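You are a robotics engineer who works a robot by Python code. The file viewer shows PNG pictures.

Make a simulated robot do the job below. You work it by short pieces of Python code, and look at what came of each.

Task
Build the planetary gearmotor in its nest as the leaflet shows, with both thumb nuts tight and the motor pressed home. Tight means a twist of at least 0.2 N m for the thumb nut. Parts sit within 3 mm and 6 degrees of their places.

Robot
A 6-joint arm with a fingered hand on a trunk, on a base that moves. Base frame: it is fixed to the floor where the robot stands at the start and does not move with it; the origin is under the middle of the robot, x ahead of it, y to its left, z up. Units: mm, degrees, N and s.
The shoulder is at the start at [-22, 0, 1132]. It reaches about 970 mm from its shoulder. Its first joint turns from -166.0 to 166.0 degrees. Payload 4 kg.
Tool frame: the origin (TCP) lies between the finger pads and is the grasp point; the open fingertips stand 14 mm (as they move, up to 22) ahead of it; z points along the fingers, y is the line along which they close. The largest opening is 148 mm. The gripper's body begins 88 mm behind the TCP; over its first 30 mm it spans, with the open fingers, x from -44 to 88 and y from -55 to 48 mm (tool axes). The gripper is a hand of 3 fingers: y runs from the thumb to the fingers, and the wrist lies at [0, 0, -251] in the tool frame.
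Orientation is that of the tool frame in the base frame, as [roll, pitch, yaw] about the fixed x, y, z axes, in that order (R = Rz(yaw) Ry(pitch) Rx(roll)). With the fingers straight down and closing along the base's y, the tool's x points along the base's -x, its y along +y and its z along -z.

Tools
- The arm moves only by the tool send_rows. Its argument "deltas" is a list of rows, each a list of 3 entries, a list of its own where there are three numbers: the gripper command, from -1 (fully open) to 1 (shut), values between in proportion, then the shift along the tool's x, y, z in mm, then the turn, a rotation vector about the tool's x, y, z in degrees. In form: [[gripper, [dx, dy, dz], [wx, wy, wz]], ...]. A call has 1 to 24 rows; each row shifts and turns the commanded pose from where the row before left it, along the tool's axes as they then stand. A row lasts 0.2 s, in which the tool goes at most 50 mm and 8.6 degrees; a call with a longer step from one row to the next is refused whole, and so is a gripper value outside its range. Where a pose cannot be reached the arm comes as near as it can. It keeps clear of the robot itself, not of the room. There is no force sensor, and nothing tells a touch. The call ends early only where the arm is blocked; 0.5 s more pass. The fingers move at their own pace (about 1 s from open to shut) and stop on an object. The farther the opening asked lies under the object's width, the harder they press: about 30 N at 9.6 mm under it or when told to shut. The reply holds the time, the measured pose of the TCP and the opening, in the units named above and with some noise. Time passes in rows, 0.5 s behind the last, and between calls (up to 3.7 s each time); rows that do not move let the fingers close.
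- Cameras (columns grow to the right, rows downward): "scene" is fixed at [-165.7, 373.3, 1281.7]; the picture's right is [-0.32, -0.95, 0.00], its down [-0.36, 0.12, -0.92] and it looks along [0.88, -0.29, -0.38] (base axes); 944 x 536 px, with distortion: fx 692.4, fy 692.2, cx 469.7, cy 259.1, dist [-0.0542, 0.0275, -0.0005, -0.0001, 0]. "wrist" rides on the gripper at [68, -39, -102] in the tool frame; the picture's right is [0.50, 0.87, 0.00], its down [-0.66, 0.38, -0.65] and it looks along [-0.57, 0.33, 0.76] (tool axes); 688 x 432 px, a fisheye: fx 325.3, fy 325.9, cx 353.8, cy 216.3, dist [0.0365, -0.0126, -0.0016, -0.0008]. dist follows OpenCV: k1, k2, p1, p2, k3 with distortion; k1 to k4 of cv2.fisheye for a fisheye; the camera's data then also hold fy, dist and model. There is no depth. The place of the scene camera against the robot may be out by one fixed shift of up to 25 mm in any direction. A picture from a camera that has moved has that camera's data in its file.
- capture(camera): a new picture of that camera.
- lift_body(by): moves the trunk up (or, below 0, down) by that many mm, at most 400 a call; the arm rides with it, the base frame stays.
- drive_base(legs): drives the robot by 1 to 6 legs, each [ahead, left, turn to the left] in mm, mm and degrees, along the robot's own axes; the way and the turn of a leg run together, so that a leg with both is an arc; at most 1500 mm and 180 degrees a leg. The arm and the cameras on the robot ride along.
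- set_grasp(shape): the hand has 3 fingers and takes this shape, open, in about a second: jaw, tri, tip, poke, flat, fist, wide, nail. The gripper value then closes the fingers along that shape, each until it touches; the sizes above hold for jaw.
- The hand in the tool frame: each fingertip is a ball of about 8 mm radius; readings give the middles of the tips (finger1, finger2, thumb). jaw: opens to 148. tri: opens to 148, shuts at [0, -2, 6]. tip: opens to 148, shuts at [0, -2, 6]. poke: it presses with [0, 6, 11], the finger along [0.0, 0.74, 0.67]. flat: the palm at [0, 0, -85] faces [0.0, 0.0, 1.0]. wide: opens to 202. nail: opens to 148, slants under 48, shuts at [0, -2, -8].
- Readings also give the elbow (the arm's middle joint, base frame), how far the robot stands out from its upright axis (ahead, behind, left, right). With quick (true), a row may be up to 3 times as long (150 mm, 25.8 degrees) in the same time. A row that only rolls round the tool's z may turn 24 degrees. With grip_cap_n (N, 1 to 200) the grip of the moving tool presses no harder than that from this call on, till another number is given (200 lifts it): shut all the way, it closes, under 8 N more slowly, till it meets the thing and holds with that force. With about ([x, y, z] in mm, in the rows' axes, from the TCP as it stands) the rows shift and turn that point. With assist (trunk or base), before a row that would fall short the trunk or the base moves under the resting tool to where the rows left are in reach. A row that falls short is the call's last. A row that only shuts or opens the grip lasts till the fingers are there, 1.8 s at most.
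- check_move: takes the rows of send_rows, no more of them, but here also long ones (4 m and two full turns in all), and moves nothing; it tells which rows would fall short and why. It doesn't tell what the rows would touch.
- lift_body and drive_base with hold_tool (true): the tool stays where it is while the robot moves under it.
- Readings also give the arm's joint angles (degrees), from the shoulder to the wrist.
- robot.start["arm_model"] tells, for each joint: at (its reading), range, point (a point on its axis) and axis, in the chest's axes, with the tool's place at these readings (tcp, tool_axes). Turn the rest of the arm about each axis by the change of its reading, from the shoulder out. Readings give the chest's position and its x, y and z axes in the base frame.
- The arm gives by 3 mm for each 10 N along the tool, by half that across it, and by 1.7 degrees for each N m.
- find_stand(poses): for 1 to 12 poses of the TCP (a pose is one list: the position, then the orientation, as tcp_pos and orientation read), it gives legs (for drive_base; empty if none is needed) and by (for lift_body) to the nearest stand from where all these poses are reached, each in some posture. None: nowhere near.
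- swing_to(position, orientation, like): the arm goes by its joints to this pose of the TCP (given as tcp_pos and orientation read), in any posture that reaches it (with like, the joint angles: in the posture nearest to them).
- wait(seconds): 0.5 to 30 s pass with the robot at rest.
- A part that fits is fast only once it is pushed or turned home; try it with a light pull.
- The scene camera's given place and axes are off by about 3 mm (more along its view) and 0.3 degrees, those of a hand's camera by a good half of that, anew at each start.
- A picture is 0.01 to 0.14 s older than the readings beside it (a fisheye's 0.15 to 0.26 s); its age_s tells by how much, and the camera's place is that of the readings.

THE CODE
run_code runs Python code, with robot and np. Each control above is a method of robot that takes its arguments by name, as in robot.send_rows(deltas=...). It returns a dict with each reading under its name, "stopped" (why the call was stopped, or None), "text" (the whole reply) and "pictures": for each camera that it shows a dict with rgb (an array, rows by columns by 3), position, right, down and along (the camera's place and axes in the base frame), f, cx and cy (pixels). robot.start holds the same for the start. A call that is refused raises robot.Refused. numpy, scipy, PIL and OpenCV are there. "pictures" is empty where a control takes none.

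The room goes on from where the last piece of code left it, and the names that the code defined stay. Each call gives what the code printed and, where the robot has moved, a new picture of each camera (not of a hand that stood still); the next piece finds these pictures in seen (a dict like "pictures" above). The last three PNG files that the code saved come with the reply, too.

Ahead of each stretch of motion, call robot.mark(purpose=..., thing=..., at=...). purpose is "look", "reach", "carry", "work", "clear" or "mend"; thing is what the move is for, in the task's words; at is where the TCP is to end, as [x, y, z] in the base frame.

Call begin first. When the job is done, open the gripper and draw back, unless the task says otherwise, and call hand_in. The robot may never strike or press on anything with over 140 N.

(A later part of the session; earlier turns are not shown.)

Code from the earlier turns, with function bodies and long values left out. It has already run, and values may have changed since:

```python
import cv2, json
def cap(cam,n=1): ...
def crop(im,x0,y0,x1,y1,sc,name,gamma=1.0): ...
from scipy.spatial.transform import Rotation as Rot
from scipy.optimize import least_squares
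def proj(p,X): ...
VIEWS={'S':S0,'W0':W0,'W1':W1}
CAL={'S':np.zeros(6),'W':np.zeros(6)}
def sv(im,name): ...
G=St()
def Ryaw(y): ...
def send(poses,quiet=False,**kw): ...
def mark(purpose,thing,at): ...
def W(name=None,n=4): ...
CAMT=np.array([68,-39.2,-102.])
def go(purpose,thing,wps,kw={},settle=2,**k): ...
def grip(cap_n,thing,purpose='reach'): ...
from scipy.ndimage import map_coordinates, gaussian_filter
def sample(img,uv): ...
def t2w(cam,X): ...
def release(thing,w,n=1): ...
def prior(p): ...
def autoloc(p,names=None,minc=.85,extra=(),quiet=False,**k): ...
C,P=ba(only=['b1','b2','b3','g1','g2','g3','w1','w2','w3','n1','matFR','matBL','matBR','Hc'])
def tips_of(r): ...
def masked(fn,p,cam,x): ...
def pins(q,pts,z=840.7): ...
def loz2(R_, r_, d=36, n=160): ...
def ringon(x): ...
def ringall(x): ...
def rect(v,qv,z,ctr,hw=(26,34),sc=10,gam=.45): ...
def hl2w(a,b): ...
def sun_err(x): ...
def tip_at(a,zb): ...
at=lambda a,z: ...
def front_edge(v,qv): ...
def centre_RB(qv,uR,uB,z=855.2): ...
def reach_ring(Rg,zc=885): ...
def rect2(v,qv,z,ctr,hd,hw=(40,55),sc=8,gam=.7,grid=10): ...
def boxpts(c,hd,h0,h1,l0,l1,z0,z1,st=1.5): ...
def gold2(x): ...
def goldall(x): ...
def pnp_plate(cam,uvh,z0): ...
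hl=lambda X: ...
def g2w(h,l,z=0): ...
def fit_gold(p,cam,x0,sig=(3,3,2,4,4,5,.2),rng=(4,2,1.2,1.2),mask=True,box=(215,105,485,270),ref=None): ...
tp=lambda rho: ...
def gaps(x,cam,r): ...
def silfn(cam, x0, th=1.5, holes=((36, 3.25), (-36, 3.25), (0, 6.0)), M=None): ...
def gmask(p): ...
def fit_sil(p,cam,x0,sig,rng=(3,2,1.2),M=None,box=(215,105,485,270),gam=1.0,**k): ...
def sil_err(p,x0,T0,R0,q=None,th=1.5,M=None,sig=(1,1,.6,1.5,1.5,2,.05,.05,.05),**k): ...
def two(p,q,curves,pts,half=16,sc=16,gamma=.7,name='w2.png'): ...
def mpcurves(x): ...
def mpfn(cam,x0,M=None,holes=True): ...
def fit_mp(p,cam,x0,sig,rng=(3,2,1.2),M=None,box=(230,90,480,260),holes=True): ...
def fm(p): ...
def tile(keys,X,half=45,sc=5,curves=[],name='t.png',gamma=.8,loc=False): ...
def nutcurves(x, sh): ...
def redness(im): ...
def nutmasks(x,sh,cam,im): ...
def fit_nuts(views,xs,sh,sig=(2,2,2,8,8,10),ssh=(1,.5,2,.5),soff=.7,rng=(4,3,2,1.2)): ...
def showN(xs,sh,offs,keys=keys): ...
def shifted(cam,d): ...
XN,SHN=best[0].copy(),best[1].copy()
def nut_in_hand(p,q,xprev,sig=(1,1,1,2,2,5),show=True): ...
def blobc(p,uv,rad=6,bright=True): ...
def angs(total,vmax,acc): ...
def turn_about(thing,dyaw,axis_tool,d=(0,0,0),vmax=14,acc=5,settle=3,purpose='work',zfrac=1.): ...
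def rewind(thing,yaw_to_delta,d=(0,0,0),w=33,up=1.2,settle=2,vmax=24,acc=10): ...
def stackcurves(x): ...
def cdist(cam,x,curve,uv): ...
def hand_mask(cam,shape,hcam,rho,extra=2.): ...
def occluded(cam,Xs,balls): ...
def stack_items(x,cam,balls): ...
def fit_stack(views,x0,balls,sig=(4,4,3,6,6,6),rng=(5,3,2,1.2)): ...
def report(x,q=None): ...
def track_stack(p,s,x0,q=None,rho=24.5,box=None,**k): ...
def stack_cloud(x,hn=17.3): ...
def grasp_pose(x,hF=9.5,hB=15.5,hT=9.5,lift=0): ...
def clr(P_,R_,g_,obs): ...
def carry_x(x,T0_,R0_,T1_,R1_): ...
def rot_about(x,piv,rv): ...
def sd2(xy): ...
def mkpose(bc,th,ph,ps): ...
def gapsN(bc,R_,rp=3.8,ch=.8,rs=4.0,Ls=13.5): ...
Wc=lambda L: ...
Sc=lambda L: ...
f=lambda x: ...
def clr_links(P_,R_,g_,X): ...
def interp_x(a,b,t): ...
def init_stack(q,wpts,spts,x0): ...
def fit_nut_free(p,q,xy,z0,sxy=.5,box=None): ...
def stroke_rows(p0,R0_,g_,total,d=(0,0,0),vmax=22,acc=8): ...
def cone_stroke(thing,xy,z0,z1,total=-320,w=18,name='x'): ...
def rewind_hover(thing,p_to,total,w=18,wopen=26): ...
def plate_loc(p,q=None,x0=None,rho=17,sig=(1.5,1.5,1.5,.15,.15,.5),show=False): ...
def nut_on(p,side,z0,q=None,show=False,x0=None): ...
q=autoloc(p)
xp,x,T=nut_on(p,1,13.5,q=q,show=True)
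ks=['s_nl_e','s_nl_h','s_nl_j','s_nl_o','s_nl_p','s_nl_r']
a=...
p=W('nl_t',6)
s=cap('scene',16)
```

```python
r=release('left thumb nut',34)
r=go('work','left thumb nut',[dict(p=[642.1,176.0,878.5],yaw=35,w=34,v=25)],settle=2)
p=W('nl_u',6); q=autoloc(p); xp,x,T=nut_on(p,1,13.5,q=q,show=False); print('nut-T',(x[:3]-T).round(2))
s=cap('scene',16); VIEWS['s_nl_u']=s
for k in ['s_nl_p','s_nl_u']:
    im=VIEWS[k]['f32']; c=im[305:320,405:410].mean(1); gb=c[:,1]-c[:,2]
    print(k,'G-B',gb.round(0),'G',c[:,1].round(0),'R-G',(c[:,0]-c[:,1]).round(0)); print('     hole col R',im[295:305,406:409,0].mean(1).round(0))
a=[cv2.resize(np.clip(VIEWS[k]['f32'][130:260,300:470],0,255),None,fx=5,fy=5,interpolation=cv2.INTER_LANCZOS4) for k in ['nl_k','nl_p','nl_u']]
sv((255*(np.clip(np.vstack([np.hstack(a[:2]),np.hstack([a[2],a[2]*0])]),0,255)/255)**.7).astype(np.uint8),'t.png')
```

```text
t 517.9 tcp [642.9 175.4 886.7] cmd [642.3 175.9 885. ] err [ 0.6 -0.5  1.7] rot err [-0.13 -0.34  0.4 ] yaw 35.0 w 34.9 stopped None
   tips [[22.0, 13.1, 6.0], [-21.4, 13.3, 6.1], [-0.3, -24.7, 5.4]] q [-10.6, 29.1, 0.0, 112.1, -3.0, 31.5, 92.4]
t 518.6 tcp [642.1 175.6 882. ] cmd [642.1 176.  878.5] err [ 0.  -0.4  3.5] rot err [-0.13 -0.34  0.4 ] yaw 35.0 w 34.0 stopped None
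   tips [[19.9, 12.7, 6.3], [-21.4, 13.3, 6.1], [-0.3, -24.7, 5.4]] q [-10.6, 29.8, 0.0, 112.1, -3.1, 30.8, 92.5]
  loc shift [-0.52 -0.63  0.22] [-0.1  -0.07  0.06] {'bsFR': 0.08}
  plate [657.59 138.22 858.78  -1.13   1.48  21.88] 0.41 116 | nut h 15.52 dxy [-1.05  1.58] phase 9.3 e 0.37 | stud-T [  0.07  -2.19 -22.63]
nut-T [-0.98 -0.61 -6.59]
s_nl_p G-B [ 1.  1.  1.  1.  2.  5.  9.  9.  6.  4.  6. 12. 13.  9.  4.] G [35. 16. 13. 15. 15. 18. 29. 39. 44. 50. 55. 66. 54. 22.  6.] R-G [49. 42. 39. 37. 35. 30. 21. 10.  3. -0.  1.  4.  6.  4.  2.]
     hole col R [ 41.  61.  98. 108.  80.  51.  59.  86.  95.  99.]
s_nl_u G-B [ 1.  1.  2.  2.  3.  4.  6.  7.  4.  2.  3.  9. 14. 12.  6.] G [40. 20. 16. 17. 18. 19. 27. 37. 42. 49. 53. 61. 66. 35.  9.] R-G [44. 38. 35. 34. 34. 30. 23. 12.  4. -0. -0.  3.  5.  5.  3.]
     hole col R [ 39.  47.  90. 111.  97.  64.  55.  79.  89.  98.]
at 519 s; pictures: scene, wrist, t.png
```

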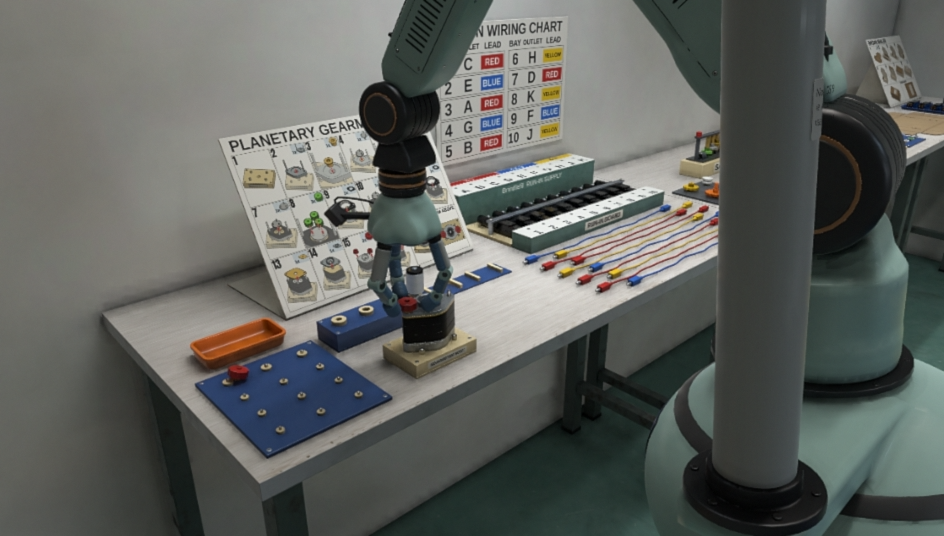

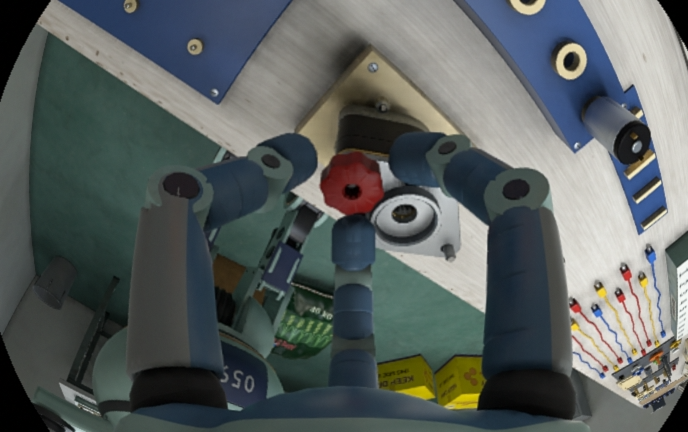

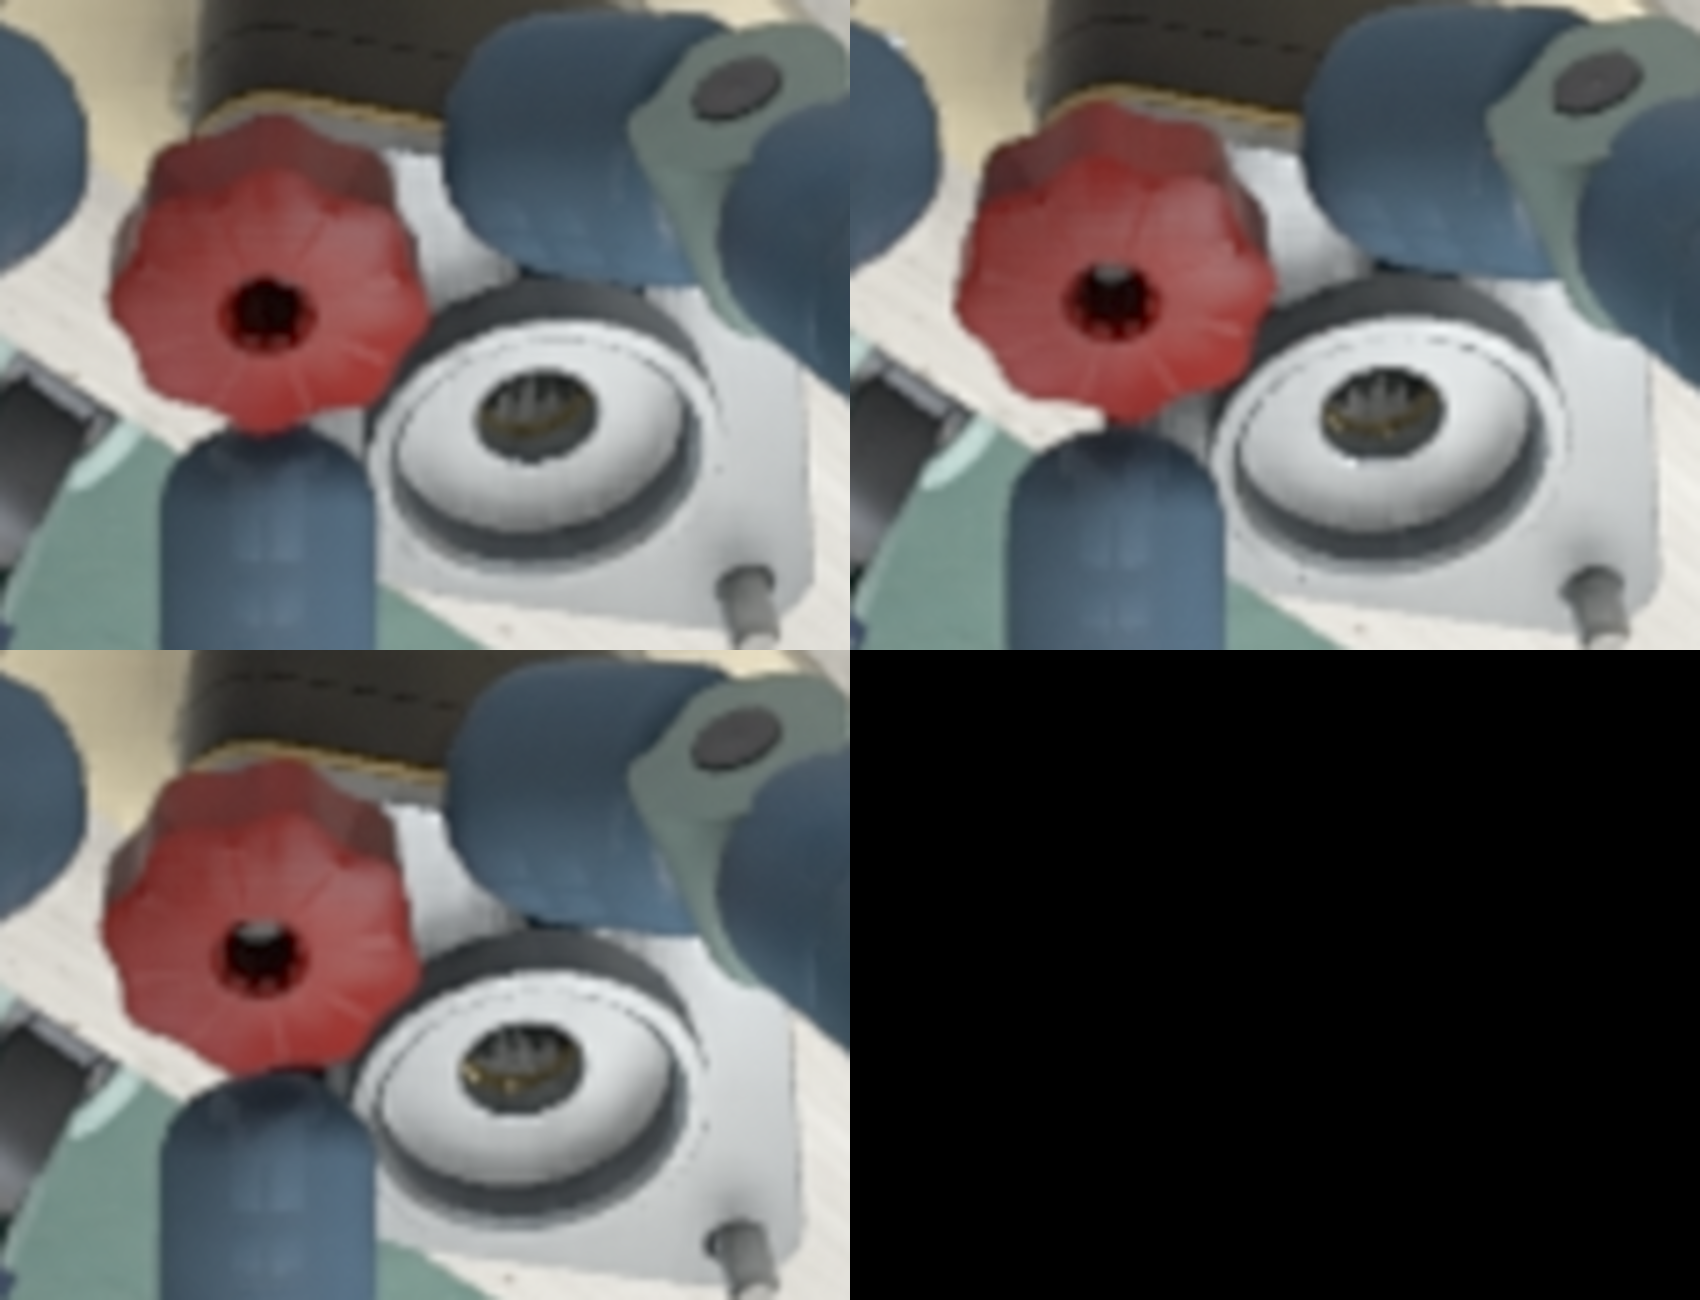

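```python
mark('work','left thumb nut',[641.6,175.8,877.1])
r=send([(np.array([641.6,175.8,877.1]),Ryaw(33),G.g)]*2,quiet=True)
r=grip(24,'left thumb nut','work')
p=W('nl_v',4); q=autoloc(p); x=fit_nut_free(p,q,(642.8,174.8),875.5); print('nut-T',(x[:3]-t2w(q,[0,0,0])).round(2))
r=turn_about('left thumb nut',-14,(0,-.5),vmax=4,acc=2,settle=2)
p=W('nl_w',6); q=autoloc(p); x=fit_nut_free(p,q,(642.8,174.8),875.5); print('nut-T',(x[:3]-t2w(q,[0,0,0])).round(2))
s=cap('scene',8); crop(s['f32'],375,265,480,375,9,'s.png',.7)
a=[cv2.resize(np.clip(VIEWS[k]['f32'][80:260,290:480],0,255),None,fx=4.5,fy=4.5,interpolation=cv2.INTER_LANCZOS4) for k in ['nl_v','nl_w']]
sv((255*(np.clip(np.hstack(a),0,255)/255)**.7).astype(np.uint8),'t.png')
```

```text
t 520.3 tcp [641.7 176.  878.3] cmd [641.6 175.8 877.1] err [0.1 0.2 1.2] rot err [-0.14 -0.33  0.5 ] yaw 33.0 w 20.3 stopped None
   tips [[15.7, 9.1, 6.0], [-14.9, 8.4, 5.5], [0.1, -16.8, 4.6]] q [-10.7, 30.1, 0.0, 112.3, -3.2, 30.4, 94.7]
  loc shift [-0.7  -0.53  0.  ] [-0.09 -0.11  0.04] {'bsFR': 0.09}
  nut [643.67 173.89 875.67  -0.22  -0.68   8.71] 0.3
nut-T [ 0.2  -0.24 -3.58]
t 522.2 tcp [641.9 175.8 878.5] cmd [641.49 175.75 877.1 ] err [0.41 0.05 1.4 ] rot err [ 0.13 -0.38  0.7 ] yaw 19.0 w 20.2 stopped None
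   tips [[16.8, 7.7, 6.0], [-14.2, 9.8, 6.6], [0.1, -16.8, 4.6]] q [-10.6, 30.0, 0.0, 112.5, -2.9, 30.1, 108.1]
  loc shift [-0.89 -0.39  0.47] [-0.09 -0.21  0.04] {'bsFR': 0.09, 'matFL': 0.05}
  nut [643.71 173.84 875.38  -0.64   0.75   2.56] 0.38
nut-T [ 0.38 -0.65 -3.9 ]
at 522 s; pictures: scene, wrist, wz.png, s.png, t.png
```

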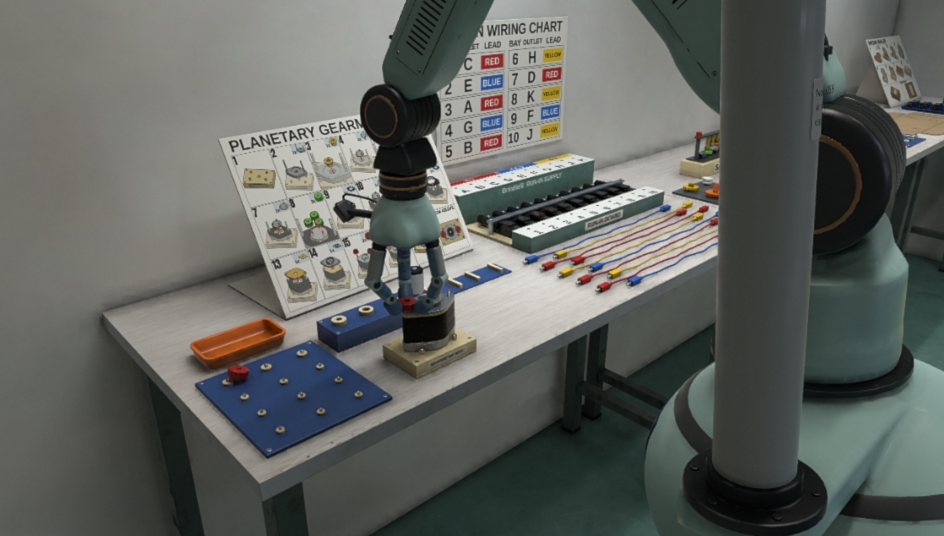

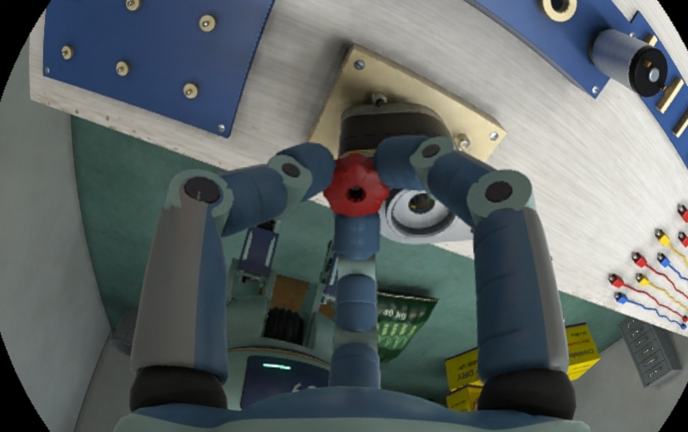

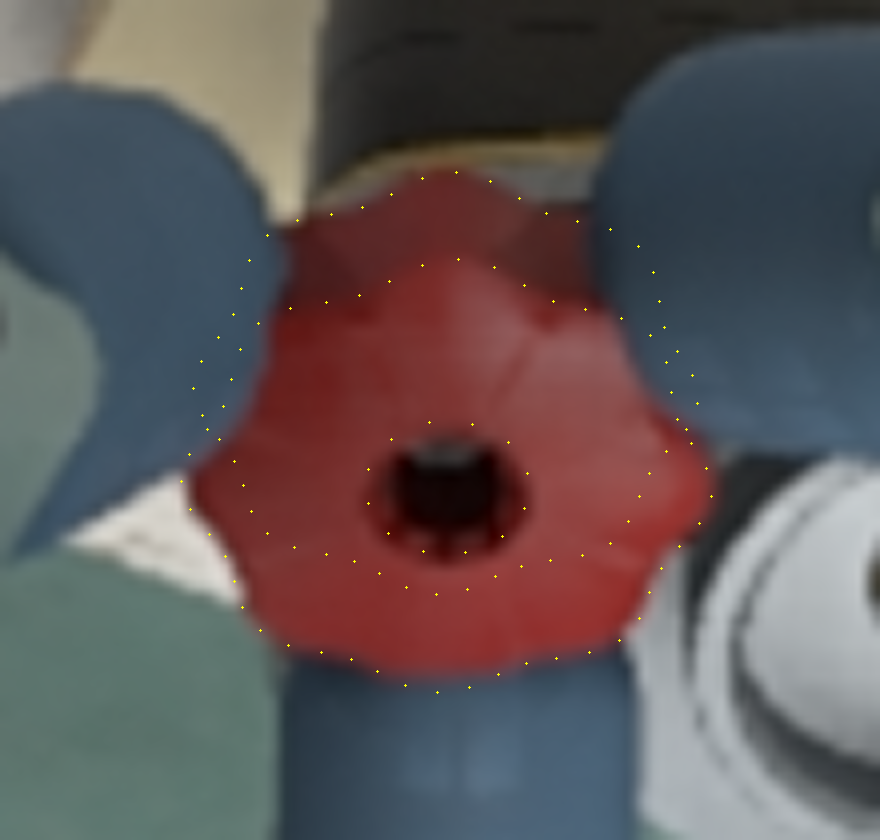

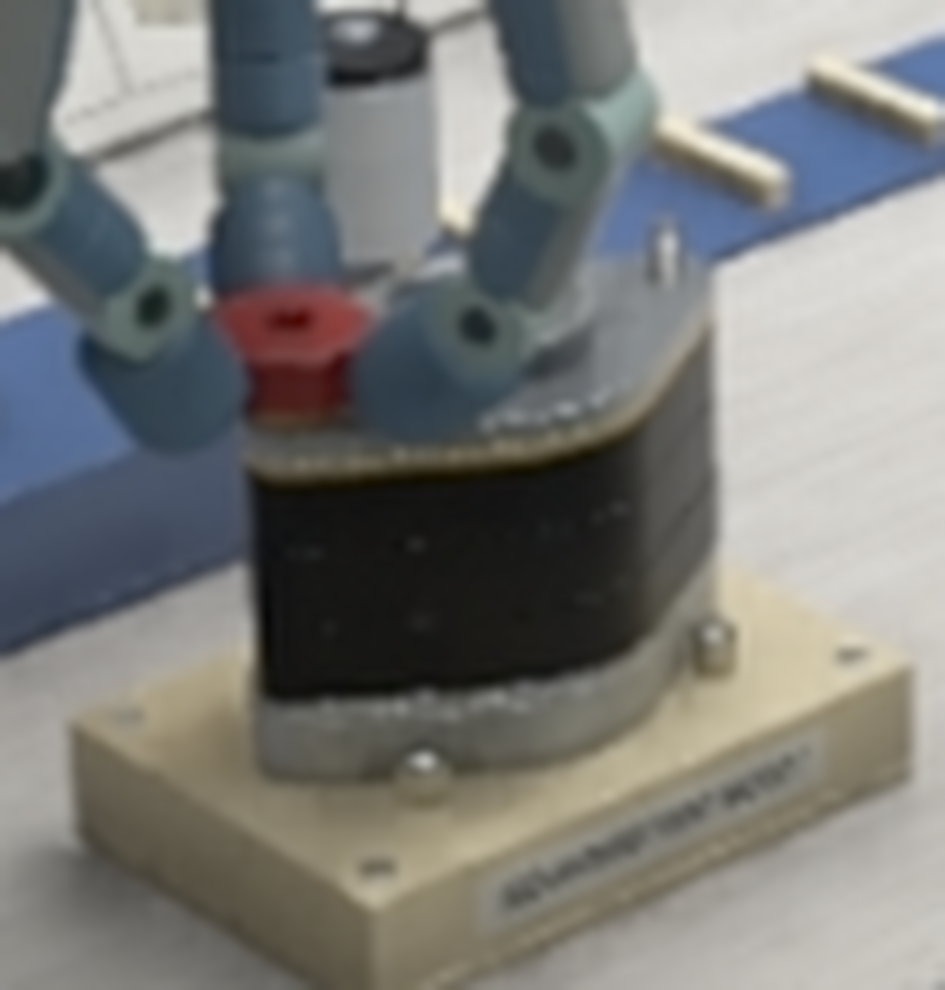

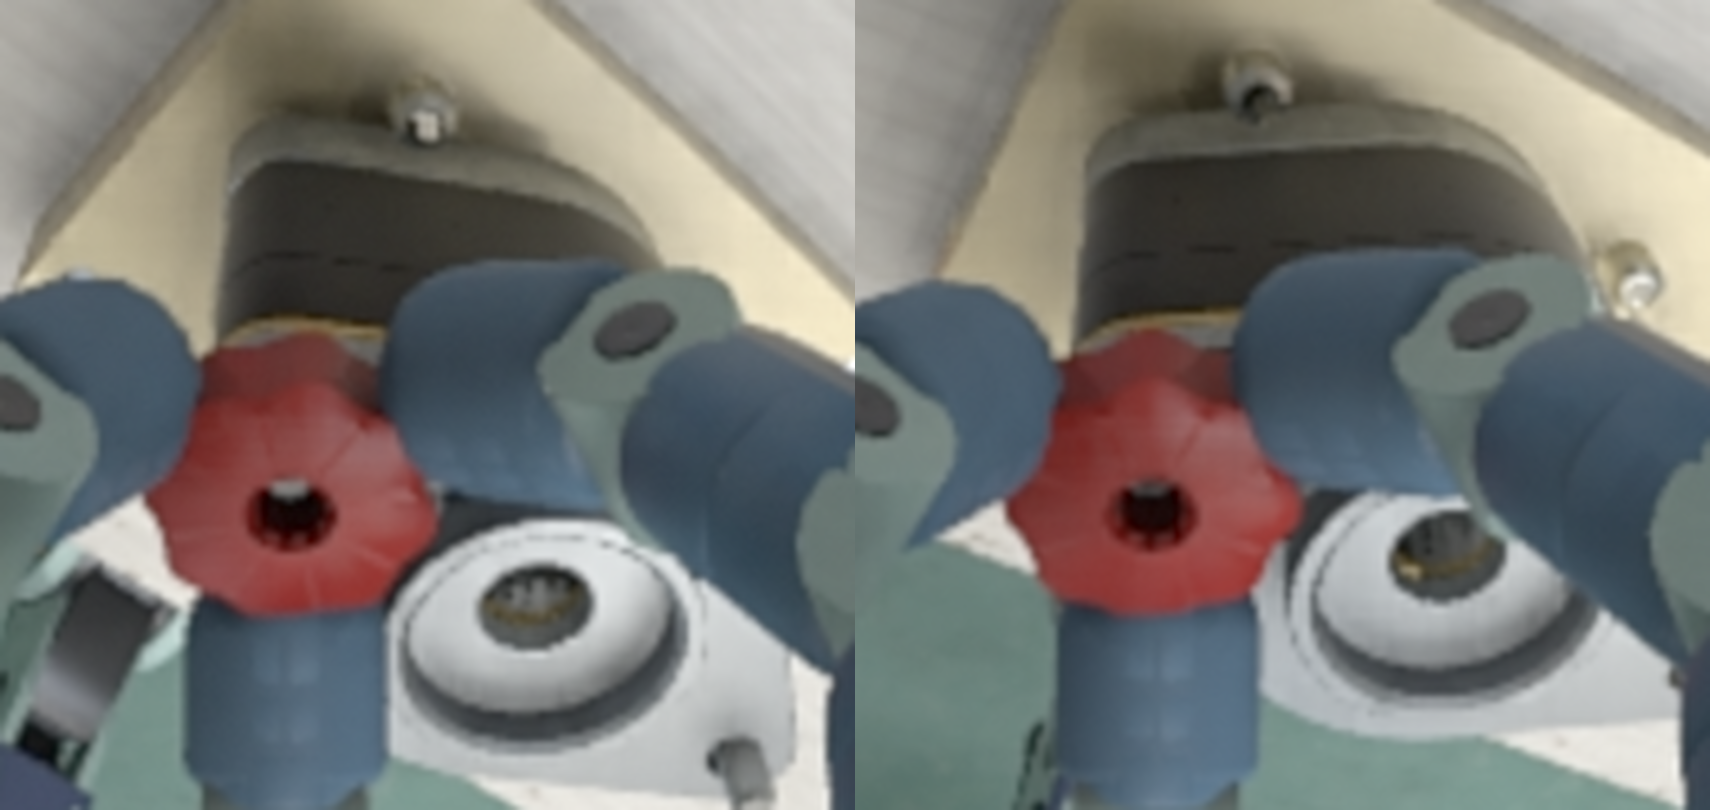

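```python
r=turn_about('left thumb nut',-12,(0,-.5),vmax=3,acc=2,settle=2)
p=W('nl_x',6); q=autoloc(p); x=fit_nut_free(p,q,(643.6,173.9),875.5); print('nut-T',(x[:3]-t2w(q,[0,0,0])).round(2))
s=cap('scene',8); crop(s['f32'],375,265,480,375,9,'s.png',.7)
print(r['text'][:900])
```

```text
t 524.5 tcp [642.8 175.6 878.7] cmd [641.39 175.72 877.1 ] err [ 1.41 -0.12  1.6 ] rot err [0.09 0.11 0.6 ] yaw 7.0 w 20.4 stopped None
   tips [[13.9, 10.9, 5.9], [-15.8, 7.3, 6.7], [0.1, -16.8, 4.6]] q [-10.5, 30.2, 0.0, 112.0, -2.6, 30.8, 119.8]
  loc shift [-0.11 -0.1   0.36] [-0.02 -0.07  0.06] {'bsFR': 0.04, 'matFL': 0.05}
  nut [643.07 173.26 875.48   5.55   1.44  25.75] 0.39
nut-T [-0.34 -1.42 -3.94]
time: 524.5
tcp_pos: [642.8, 175.6, 878.7]
orientation: [-179.9, 0.1, 7.6]
width: 20.4
shape: jaw
fingertips: [[13.9, 10.9, 5.9], [-15.8, 7.3, 6.7], [0.1, -16.8, 4.6]]
joint angles: [-10.5, 30.2, 0.0, 112.0, -2.6, 30.8, 119.8]
elbow: [478.5, 50.1, 1407.8]
joints allow a turn about the tool's z of: [50.0, -290.0]
trunk travel left (down, up): [-281.0, 36.0]
robot x, y, heading: [280.0, -85.6, 24.7]
stands out: [541.0, 273.0, 348.0, 260.0]
chest position: [233.9, -106.2, 1135.8]
chest axes: [[0.9009, 0.4155, -0.1258], [-0.4188, 0.9081, 0.0], [0.1142, 0.0527, 0.9921]]
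at 525 s; pictures: scene, wrist, wz.png, s.png
```

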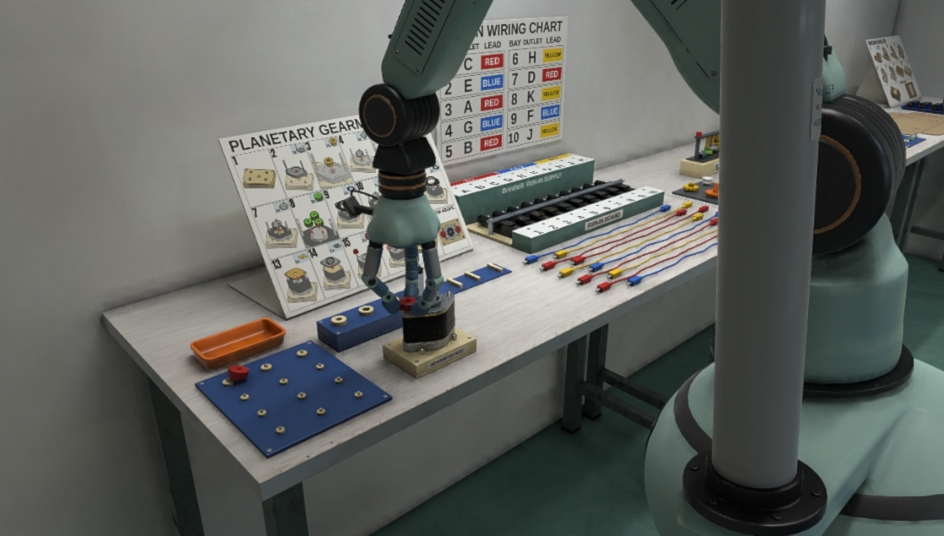

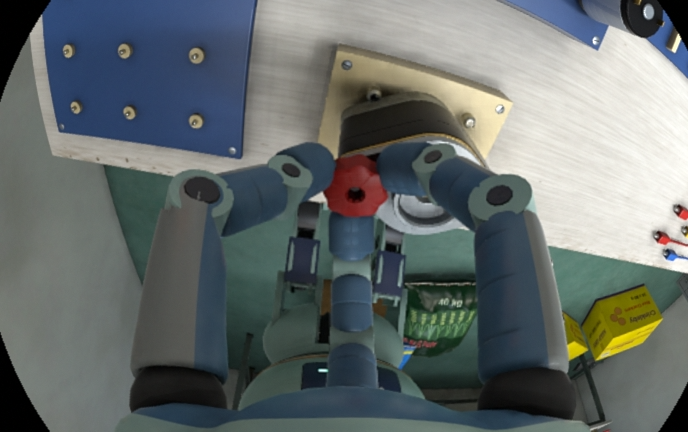

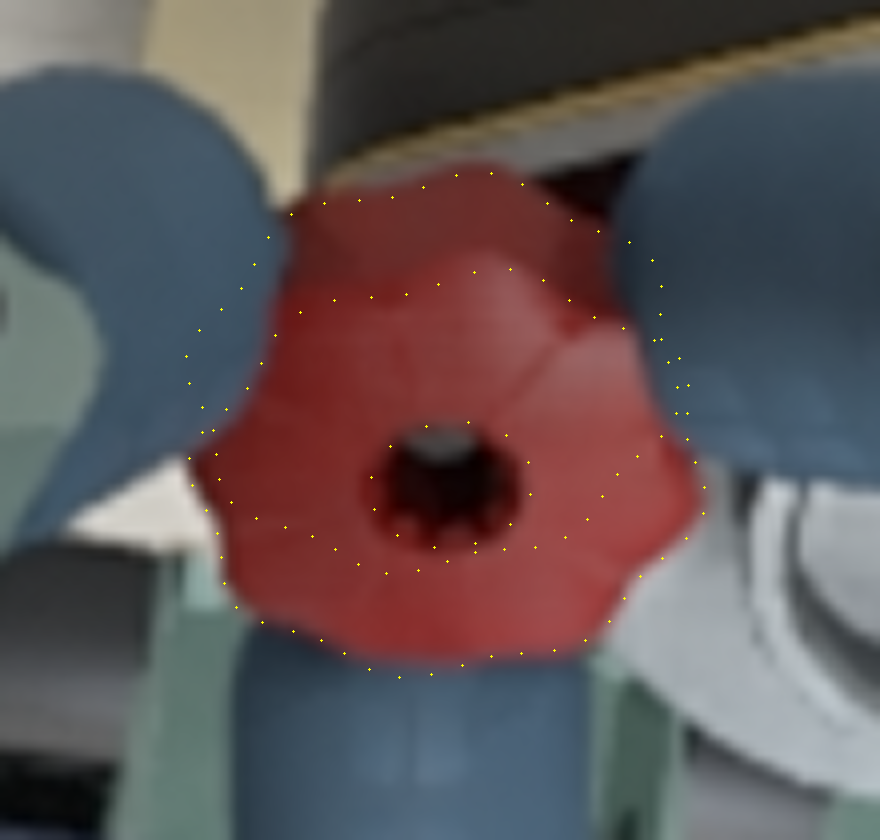

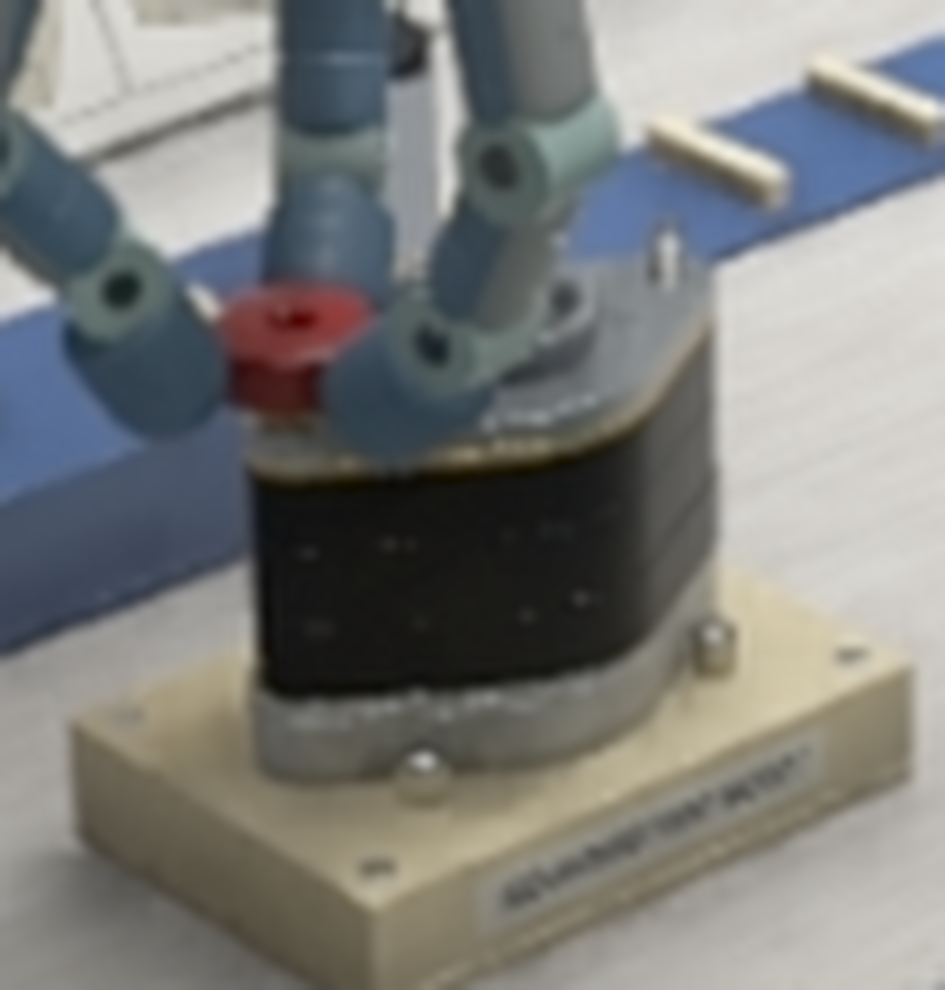

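```python
ks=['nl_k','nl_l','nl_m','nl_p','nl_q','nl_r','nl_u','nl_v','nl_w','nl_x']
ims=[]
for k in ks:
    im=VIEWS[k]['f32']; sub=im[175:210,338:372]; d=np.clip(25-sub.max(2),0,None); yy,xx=np.mgrid[175:210,338:372]; cy_,cx_=(d*yy).sum()/d.sum(),(d*xx).sum()/d.sum()
    M=np.array([[14,0,-14*(cx_-12)],[0,14,-14*(cy_-13)]],np.float32); o=cv2.warpAffine(im,M,(336,336),flags=cv2.INTER_CUBIC)
    o=(255*(np.clip(o,0,255)/255)**.55).astype(np.uint8); cv2.putText(o,k,(5,20),0,.7,(0,255,0),2); ims.append(o)
    c=im[int(cy_)-9:int(cy_)+9,int(round(cx_))-1:int(round(cx_))+2].mean(1)
    print(k,round(cx_,1),round(cy_,1),'G',c[:,1].round(0).astype(int),'R',c[:,0].round(0).astype(int))
sv(np.vstack([np.hstack(ims[:5]),np.hstack(ims[5:])]),'t.png')
s=cap('scene',24); VIEWS['s_nl_x']=s
ks=['s_nl_j','s_nl_p','s_nl_r','s_nl_t','s_nl_u','s_nl_x']
a=[cv2.resize(np.clip(VIEWS[k]['f32'][293:322,396:426],0,255),None,fx=17,fy=17,interpolation=cv2.INTER_CUBIC) for k in ks]
sv((255*(np.clip(np.vstack([np.hstack(a[:3]),np.hstack(a[3:])]),0,255)/255)**.7).astype(np.uint8),'s.png')
```

```text
nl_k 353.3 191.2 G [45 44 35 19  2  0  0  1  1  1  1  1  1  0  0  4  6  9] R [117 113  95  62  27  11   7   8   8   8   8   9  10  12  19  33  44  56]
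nl_l 352.6 192.4 G [42 42 38 29  8  0  0  1  1  1  1  2  1  1  1  3  7  8] R [113 112 102  79  41  15   8   8   8   9   9  10  11  12  16  25  38  48]
nl_m 353.7 192.2 G [35 35 33 26  8  0  0  1  2  2  1  2  2  1  1  5 11 13] R [110 107  98  78  41  16   9   8   9   9  10  11  12  14  19  33  50  62]
nl_p 352.2 189.0 G [49 51 52 49 52 39 19  5  2  2  1  1  1  1  2  5  9 12] R [117 110  94  71  60  43  22  11   8  10  10  11  13  18  27  41  54  66]
nl_q 352.1 194.7 G [40 39 40 41 41 41 23  4  1  2  2  2  2  2  2  4  8 11] R [106 103  94  77  58  48  25   7   5   7   8   9  10  12  17  27  40  51]
nl_r 352.8 194.8 G [32 30 30 35 40 37 22  7  2  2  2  2  2  2  2  3  5  7] R [103 102  96  88  75  55  30  13   8   9  10  12  14  17  22  31  41  51]
nl_u 351.8 190.7 G [46 47 53 61 67 64 37 15  2  1  1  2  1  0  4  9 13 14] R [117 114 106  93  80  68  38  17   5   5   6   7   8  11  22  38  52  61]
nl_v 354.6 193.4 G [42 46 59 84 91 77 36 10  2  1  2  1  0  0  5 11 15 16] R [106  99  96 102  97  78  37  12   5   6   7   8   8  12  26  42  55  65]
nl_w 355.8 192.9 G [36 35 31 28 29 33 30 11  2  2  2  2  2  2  1  4  8  9] R [105  99  86  68  50  42  34  15   7   9  10  10  11  12  16  27  40  49]
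nl_x 356.2 193.8 G [39 40 44 43 47 47 35 17  3  1  2  1  1  0  1  6 16 20] R [110 106  96  75  62  52  38  20   8   7   8   9  10  12  21  38  61  75]
at 525 s; pictures: t.png, s.png
```

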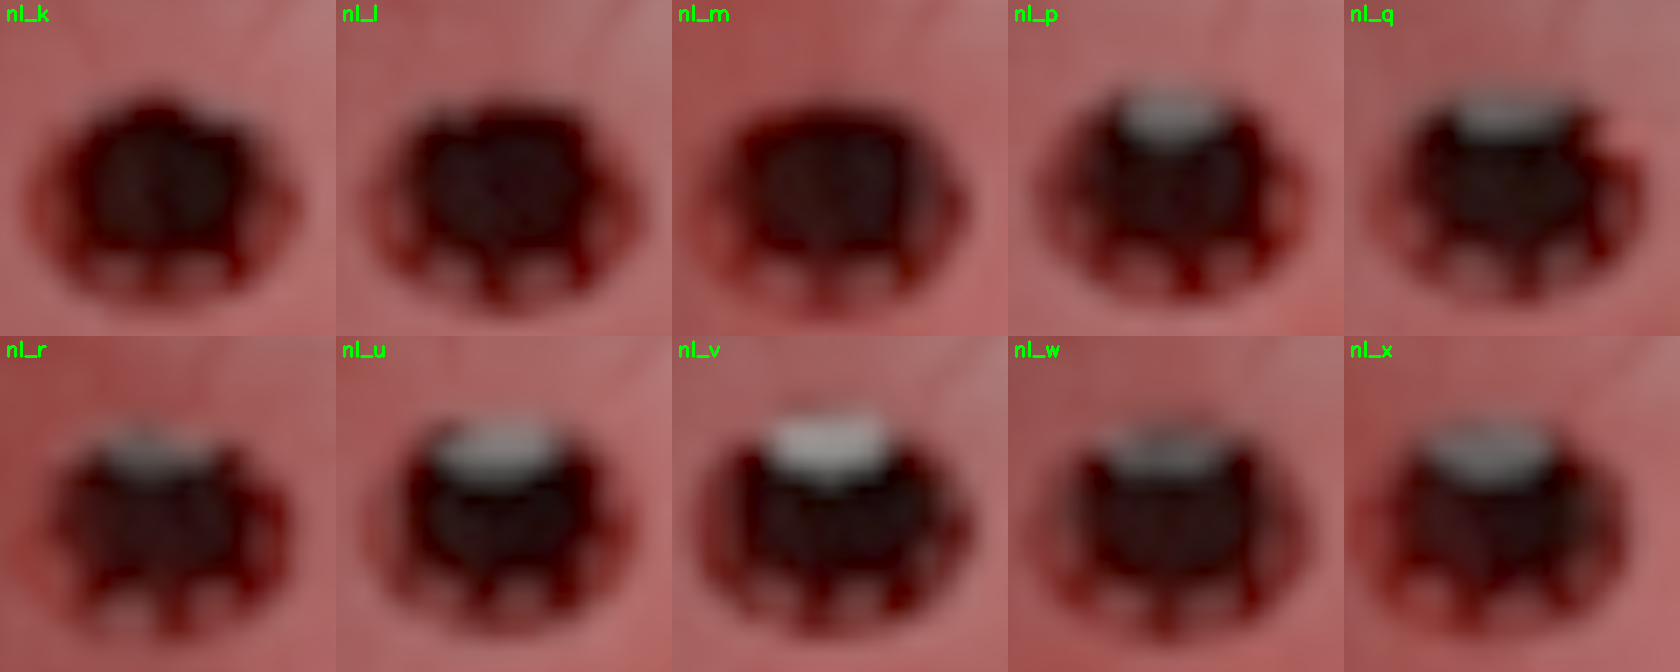

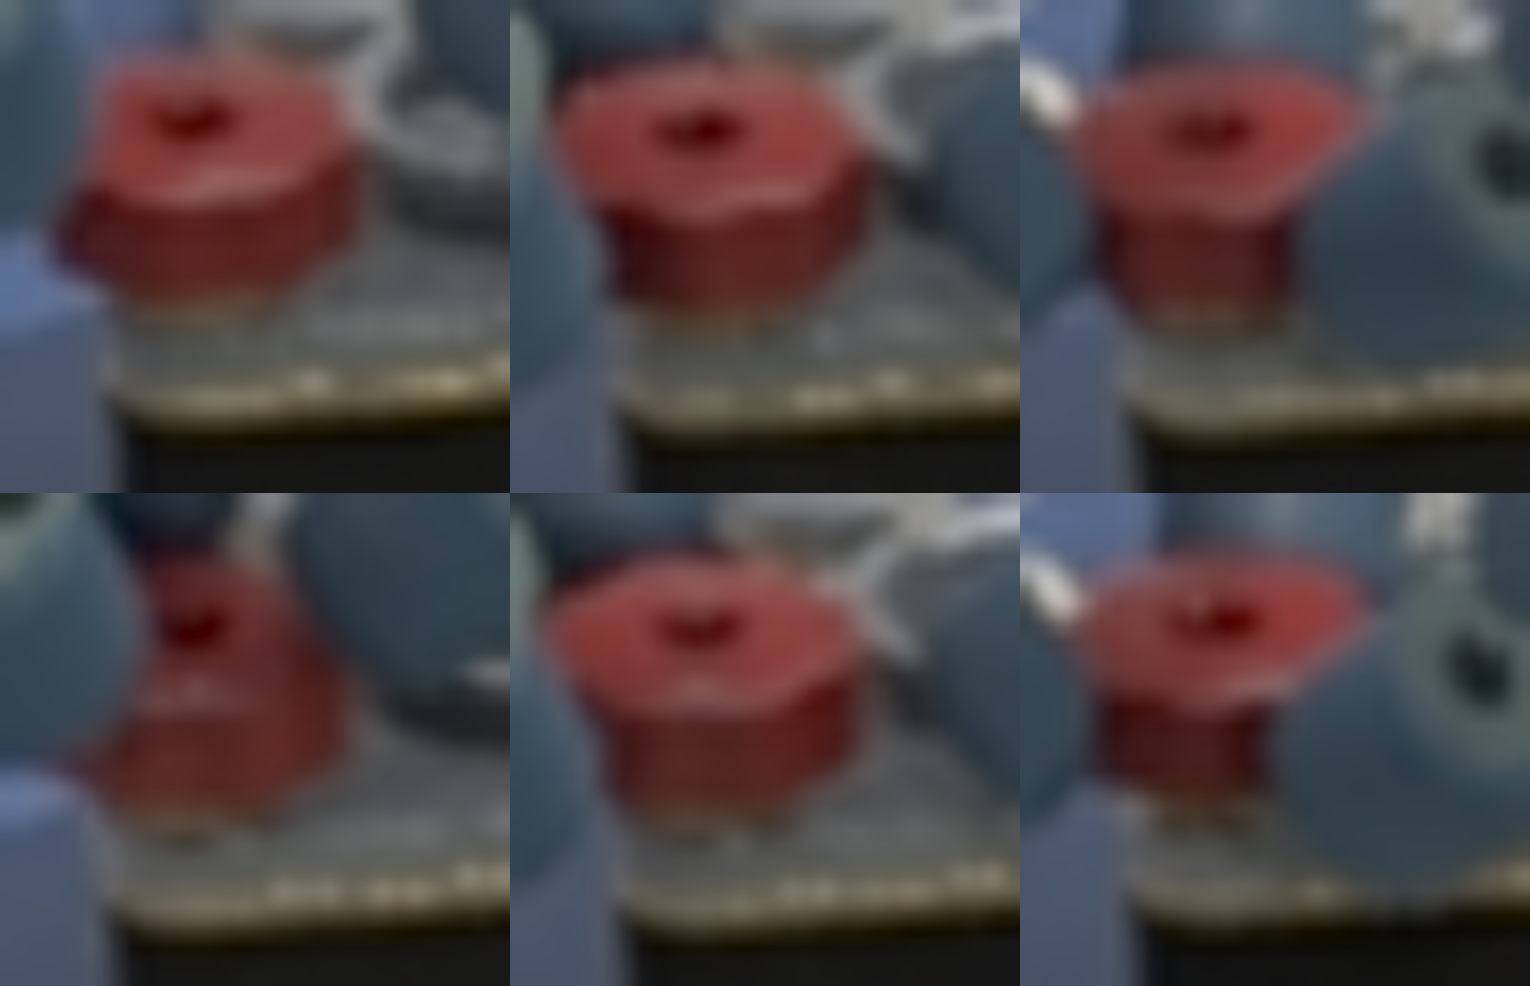

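```python
def shift(a,b,box):
    x0,y0,x1,y1=box; yy,xx=np.mgrid[y0:y1,x0:x1]; pts=np.stack([xx,yy],-1).astype(float)
    A=np.sqrt(np.clip(sample(a,pts),0,None))
    def f(z): 
        B=np.sqrt(np.clip(sample(b,pts+z[:2]),0,None)); return (B*z[2]-A).ravel()
    return least_squares(f,[0.01,0.01,1],diff_step=1e-2,loss='soft_l1',f_scale=.3).x[:2].round(2)
ga=lambda k: gaussian_filter(VIEWS[k]['f32'],(.5,.5,0))
B=dict(hole=(403,297,412,303),nutlow=(403,306,412,314),rstud=(444,288,453,299),platefront=(404,314,420,321),plateR=(445,298,457,314),base=(403,346,416,354),baseR=(447,325,457,335),nest=(410,358,424,366))
for k in ['s_nl_e','s_nl_h','s_nl_j','s_nl_o','s_nl_r','s_nl_t','s_nl_u','s_nl_x']:
    print(k,{n:shift(ga('s_nl_p'),ga(k),b).tolist() for n,b in B.items()})
s0=robot.start['pictures']['scene']['rgb'].astype(np.float32); s1=VIEWS['s_nl_x']['f32']
u=proj(C['S'],XN[1:2,:3])[0]; print(u); u=u.astype(int)
a=[cv2.resize(np.clip(im[u[1]-10:u[1]+25,u[0]-20:u[0]+20],0,255),None,fx=20,fy=20,interpolation=cv2.INTER_CUBIC) for im in [s0,s1]]
sv((255*(np.clip(np.hstack(a),0,255)/255)**.7).astype(np.uint8),'s.png')
```

```text
s_nl_e {'hole': [3.65, -1.61], 'nutlow': [1.53, -2.12], 'rstud': [0.01, 0.02], 'platefront': [0.66, -0.35], 'plateR': [0.07, -0.15], 'base': [0.24, -0.46], 'baseR': [0.11, -0.01], 'nest': [-0.05, -0.1]}
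s_nl_h {'hole': [3.76, -1.34], 'nutlow': [2.8, -1.81], 'rstud': [0.04, 0.14], 'platefront': [1.3, -0.37], 'plateR': [0.08, -0.14], 'base': [0.19, -0.4], 'baseR': [0.1, -0.03], 'nest': [-0.05, -0.11]}
s_nl_j {'hole': [0.11, -0.7], 'nutlow': [-0.76, -0.79], 'rstud': [-0.01, 0.21], 'platefront': [0.63, -0.35], 'plateR': [0.08, -0.14], 'base': [-0.09, -0.37], 'baseR': [0.11, -0.07], 'nest': [0.04, 0.01]}
s_nl_o {'hole': [0.84, -0.08], 'nutlow': [0.86, 0.0], 'rstud': [0.06, 0.1], 'platefront': [0.21, -0.03], 'plateR': [0.0, 0.02], 'base': [0.02, -0.02], 'baseR': [-0.01, -0.0], 'nest': [0.04, 0.02]}
s_nl_r {'hole': [-0.03, 0.0], 'nutlow': [0.08, 0.12], 'rstud': [0.01, 0.21], 'platefront': [0.36, 0.19], 'plateR': [0.01, 0.2], 'base': [0.22, -0.0], 'baseR': [0.0, 0.02], 'nest': [0.14, 0.02]}
s_nl_t {'hole': [0.82, 0.22], 'nutlow': [0.17, 0.31], 'rstud': [0.01, 0.39], 'platefront': [0.18, 0.42], 'plateR': [0.0, 0.28], 'base': [0.07, 0.08], 'baseR': [0.01, 0.05], 'nest': [0.04, 0.03]}
s_nl_u {'hole': [0.03, 0.26], 'nutlow': [-0.84, 0.3], 'rstud': [-0.05, 0.06], 'platefront': [0.38, 0.39], 'plateR': [0.0, 0.17], 'base': [0.09, 0.03], 'baseR': [0.01, 0.04], 'nest': [0.0, 0.02]}
s_nl_x {'hole': [0.55, -0.08], 'nutlow': [-0.76, -0.37], 'rstud': [0.04, 0.41], 'platefront': [-0.12, 0.06], 'plateR': [0.12, 0.02], 'base': [0.3, -0.22], 'baseR': [0.04, 0.0], 'nest': [0.08, -0.08]}
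[264.08 356.72]
at 525 s; pictures: s.png
```

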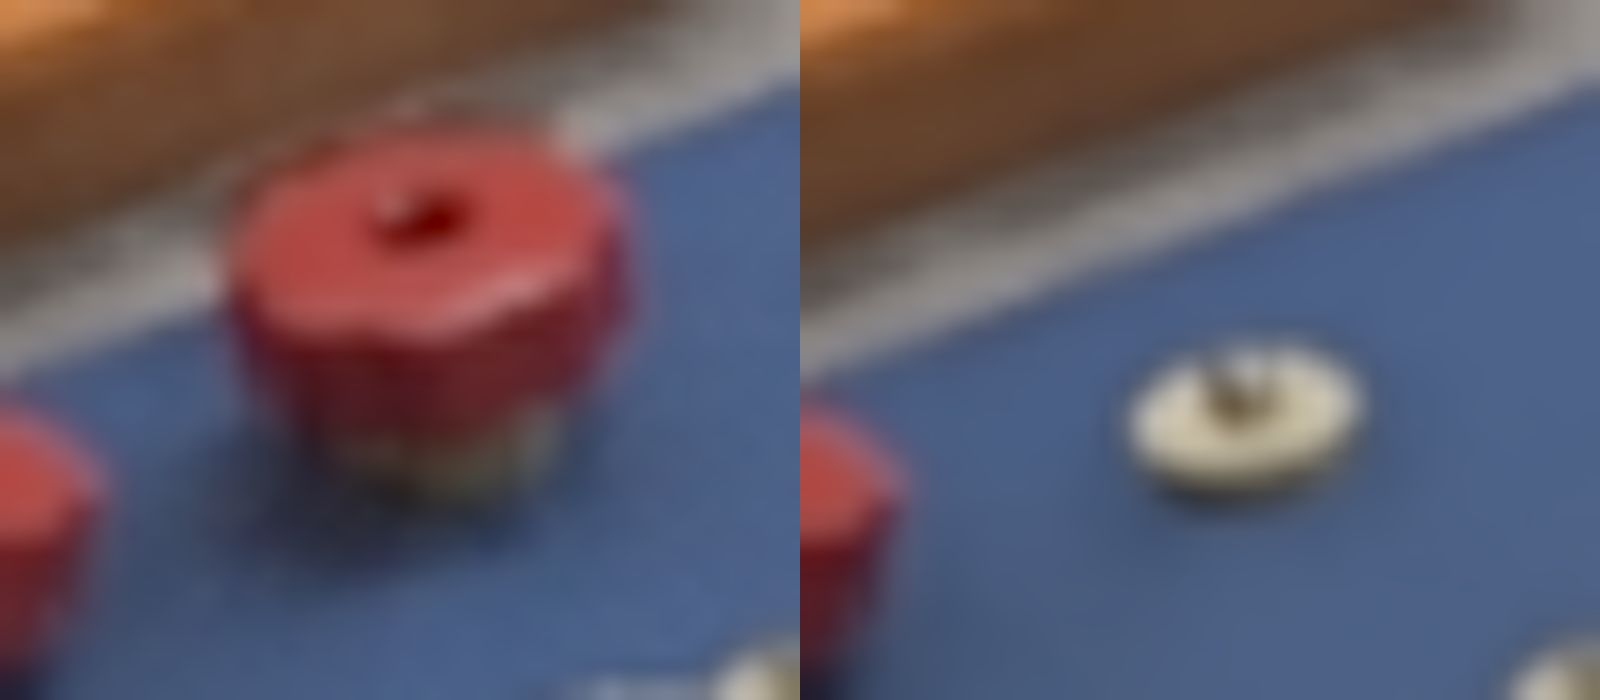

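```python
print(CAL['W'], CAMT)
import itertools
def cmdcam(p):
    q=dict(prior(p)); Rm=Rot.from_euler('xyz',p['ori'],degrees=True).as_matrix(); Rc=p['cmd'][1]; D=Rc@Rm.T
    for k in ('right','down','along'): q[k]=D@np.array(q[k])
    return q
for k in ['nl_k','nl_l','nl_m','nl_r','nl_x']:
    v=VIEWS[k]; q=cmdcam(v); print(k,(v['cmd'][1].T@np.array([q['right'],q['down'],q['along']]).T).round(4).ravel())
```

```text
[ 0.26  0.21  0.22 -0.12  0.08 -0.12] [  68.   -39.2 -102. ]
nl_k [ 0.5  -0.65 -0.57  0.87  0.38  0.33  0.   -0.65  0.76]
nl_l [ 0.5  -0.65 -0.57  0.87  0.38  0.33  0.   -0.66  0.76]
nl_m [ 0.5  -0.65 -0.57  0.87  0.38  0.33  0.   -0.66  0.75]
nl_r [ 0.5  -0.65 -0.57  0.86  0.38  0.33  0.   -0.65  0.76]
nl_x [ 0.5  -0.65 -0.57  0.86  0.38  0.33 -0.   -0.65  0.76]
at 525 s; pictures: none, as the robot has not moved
```

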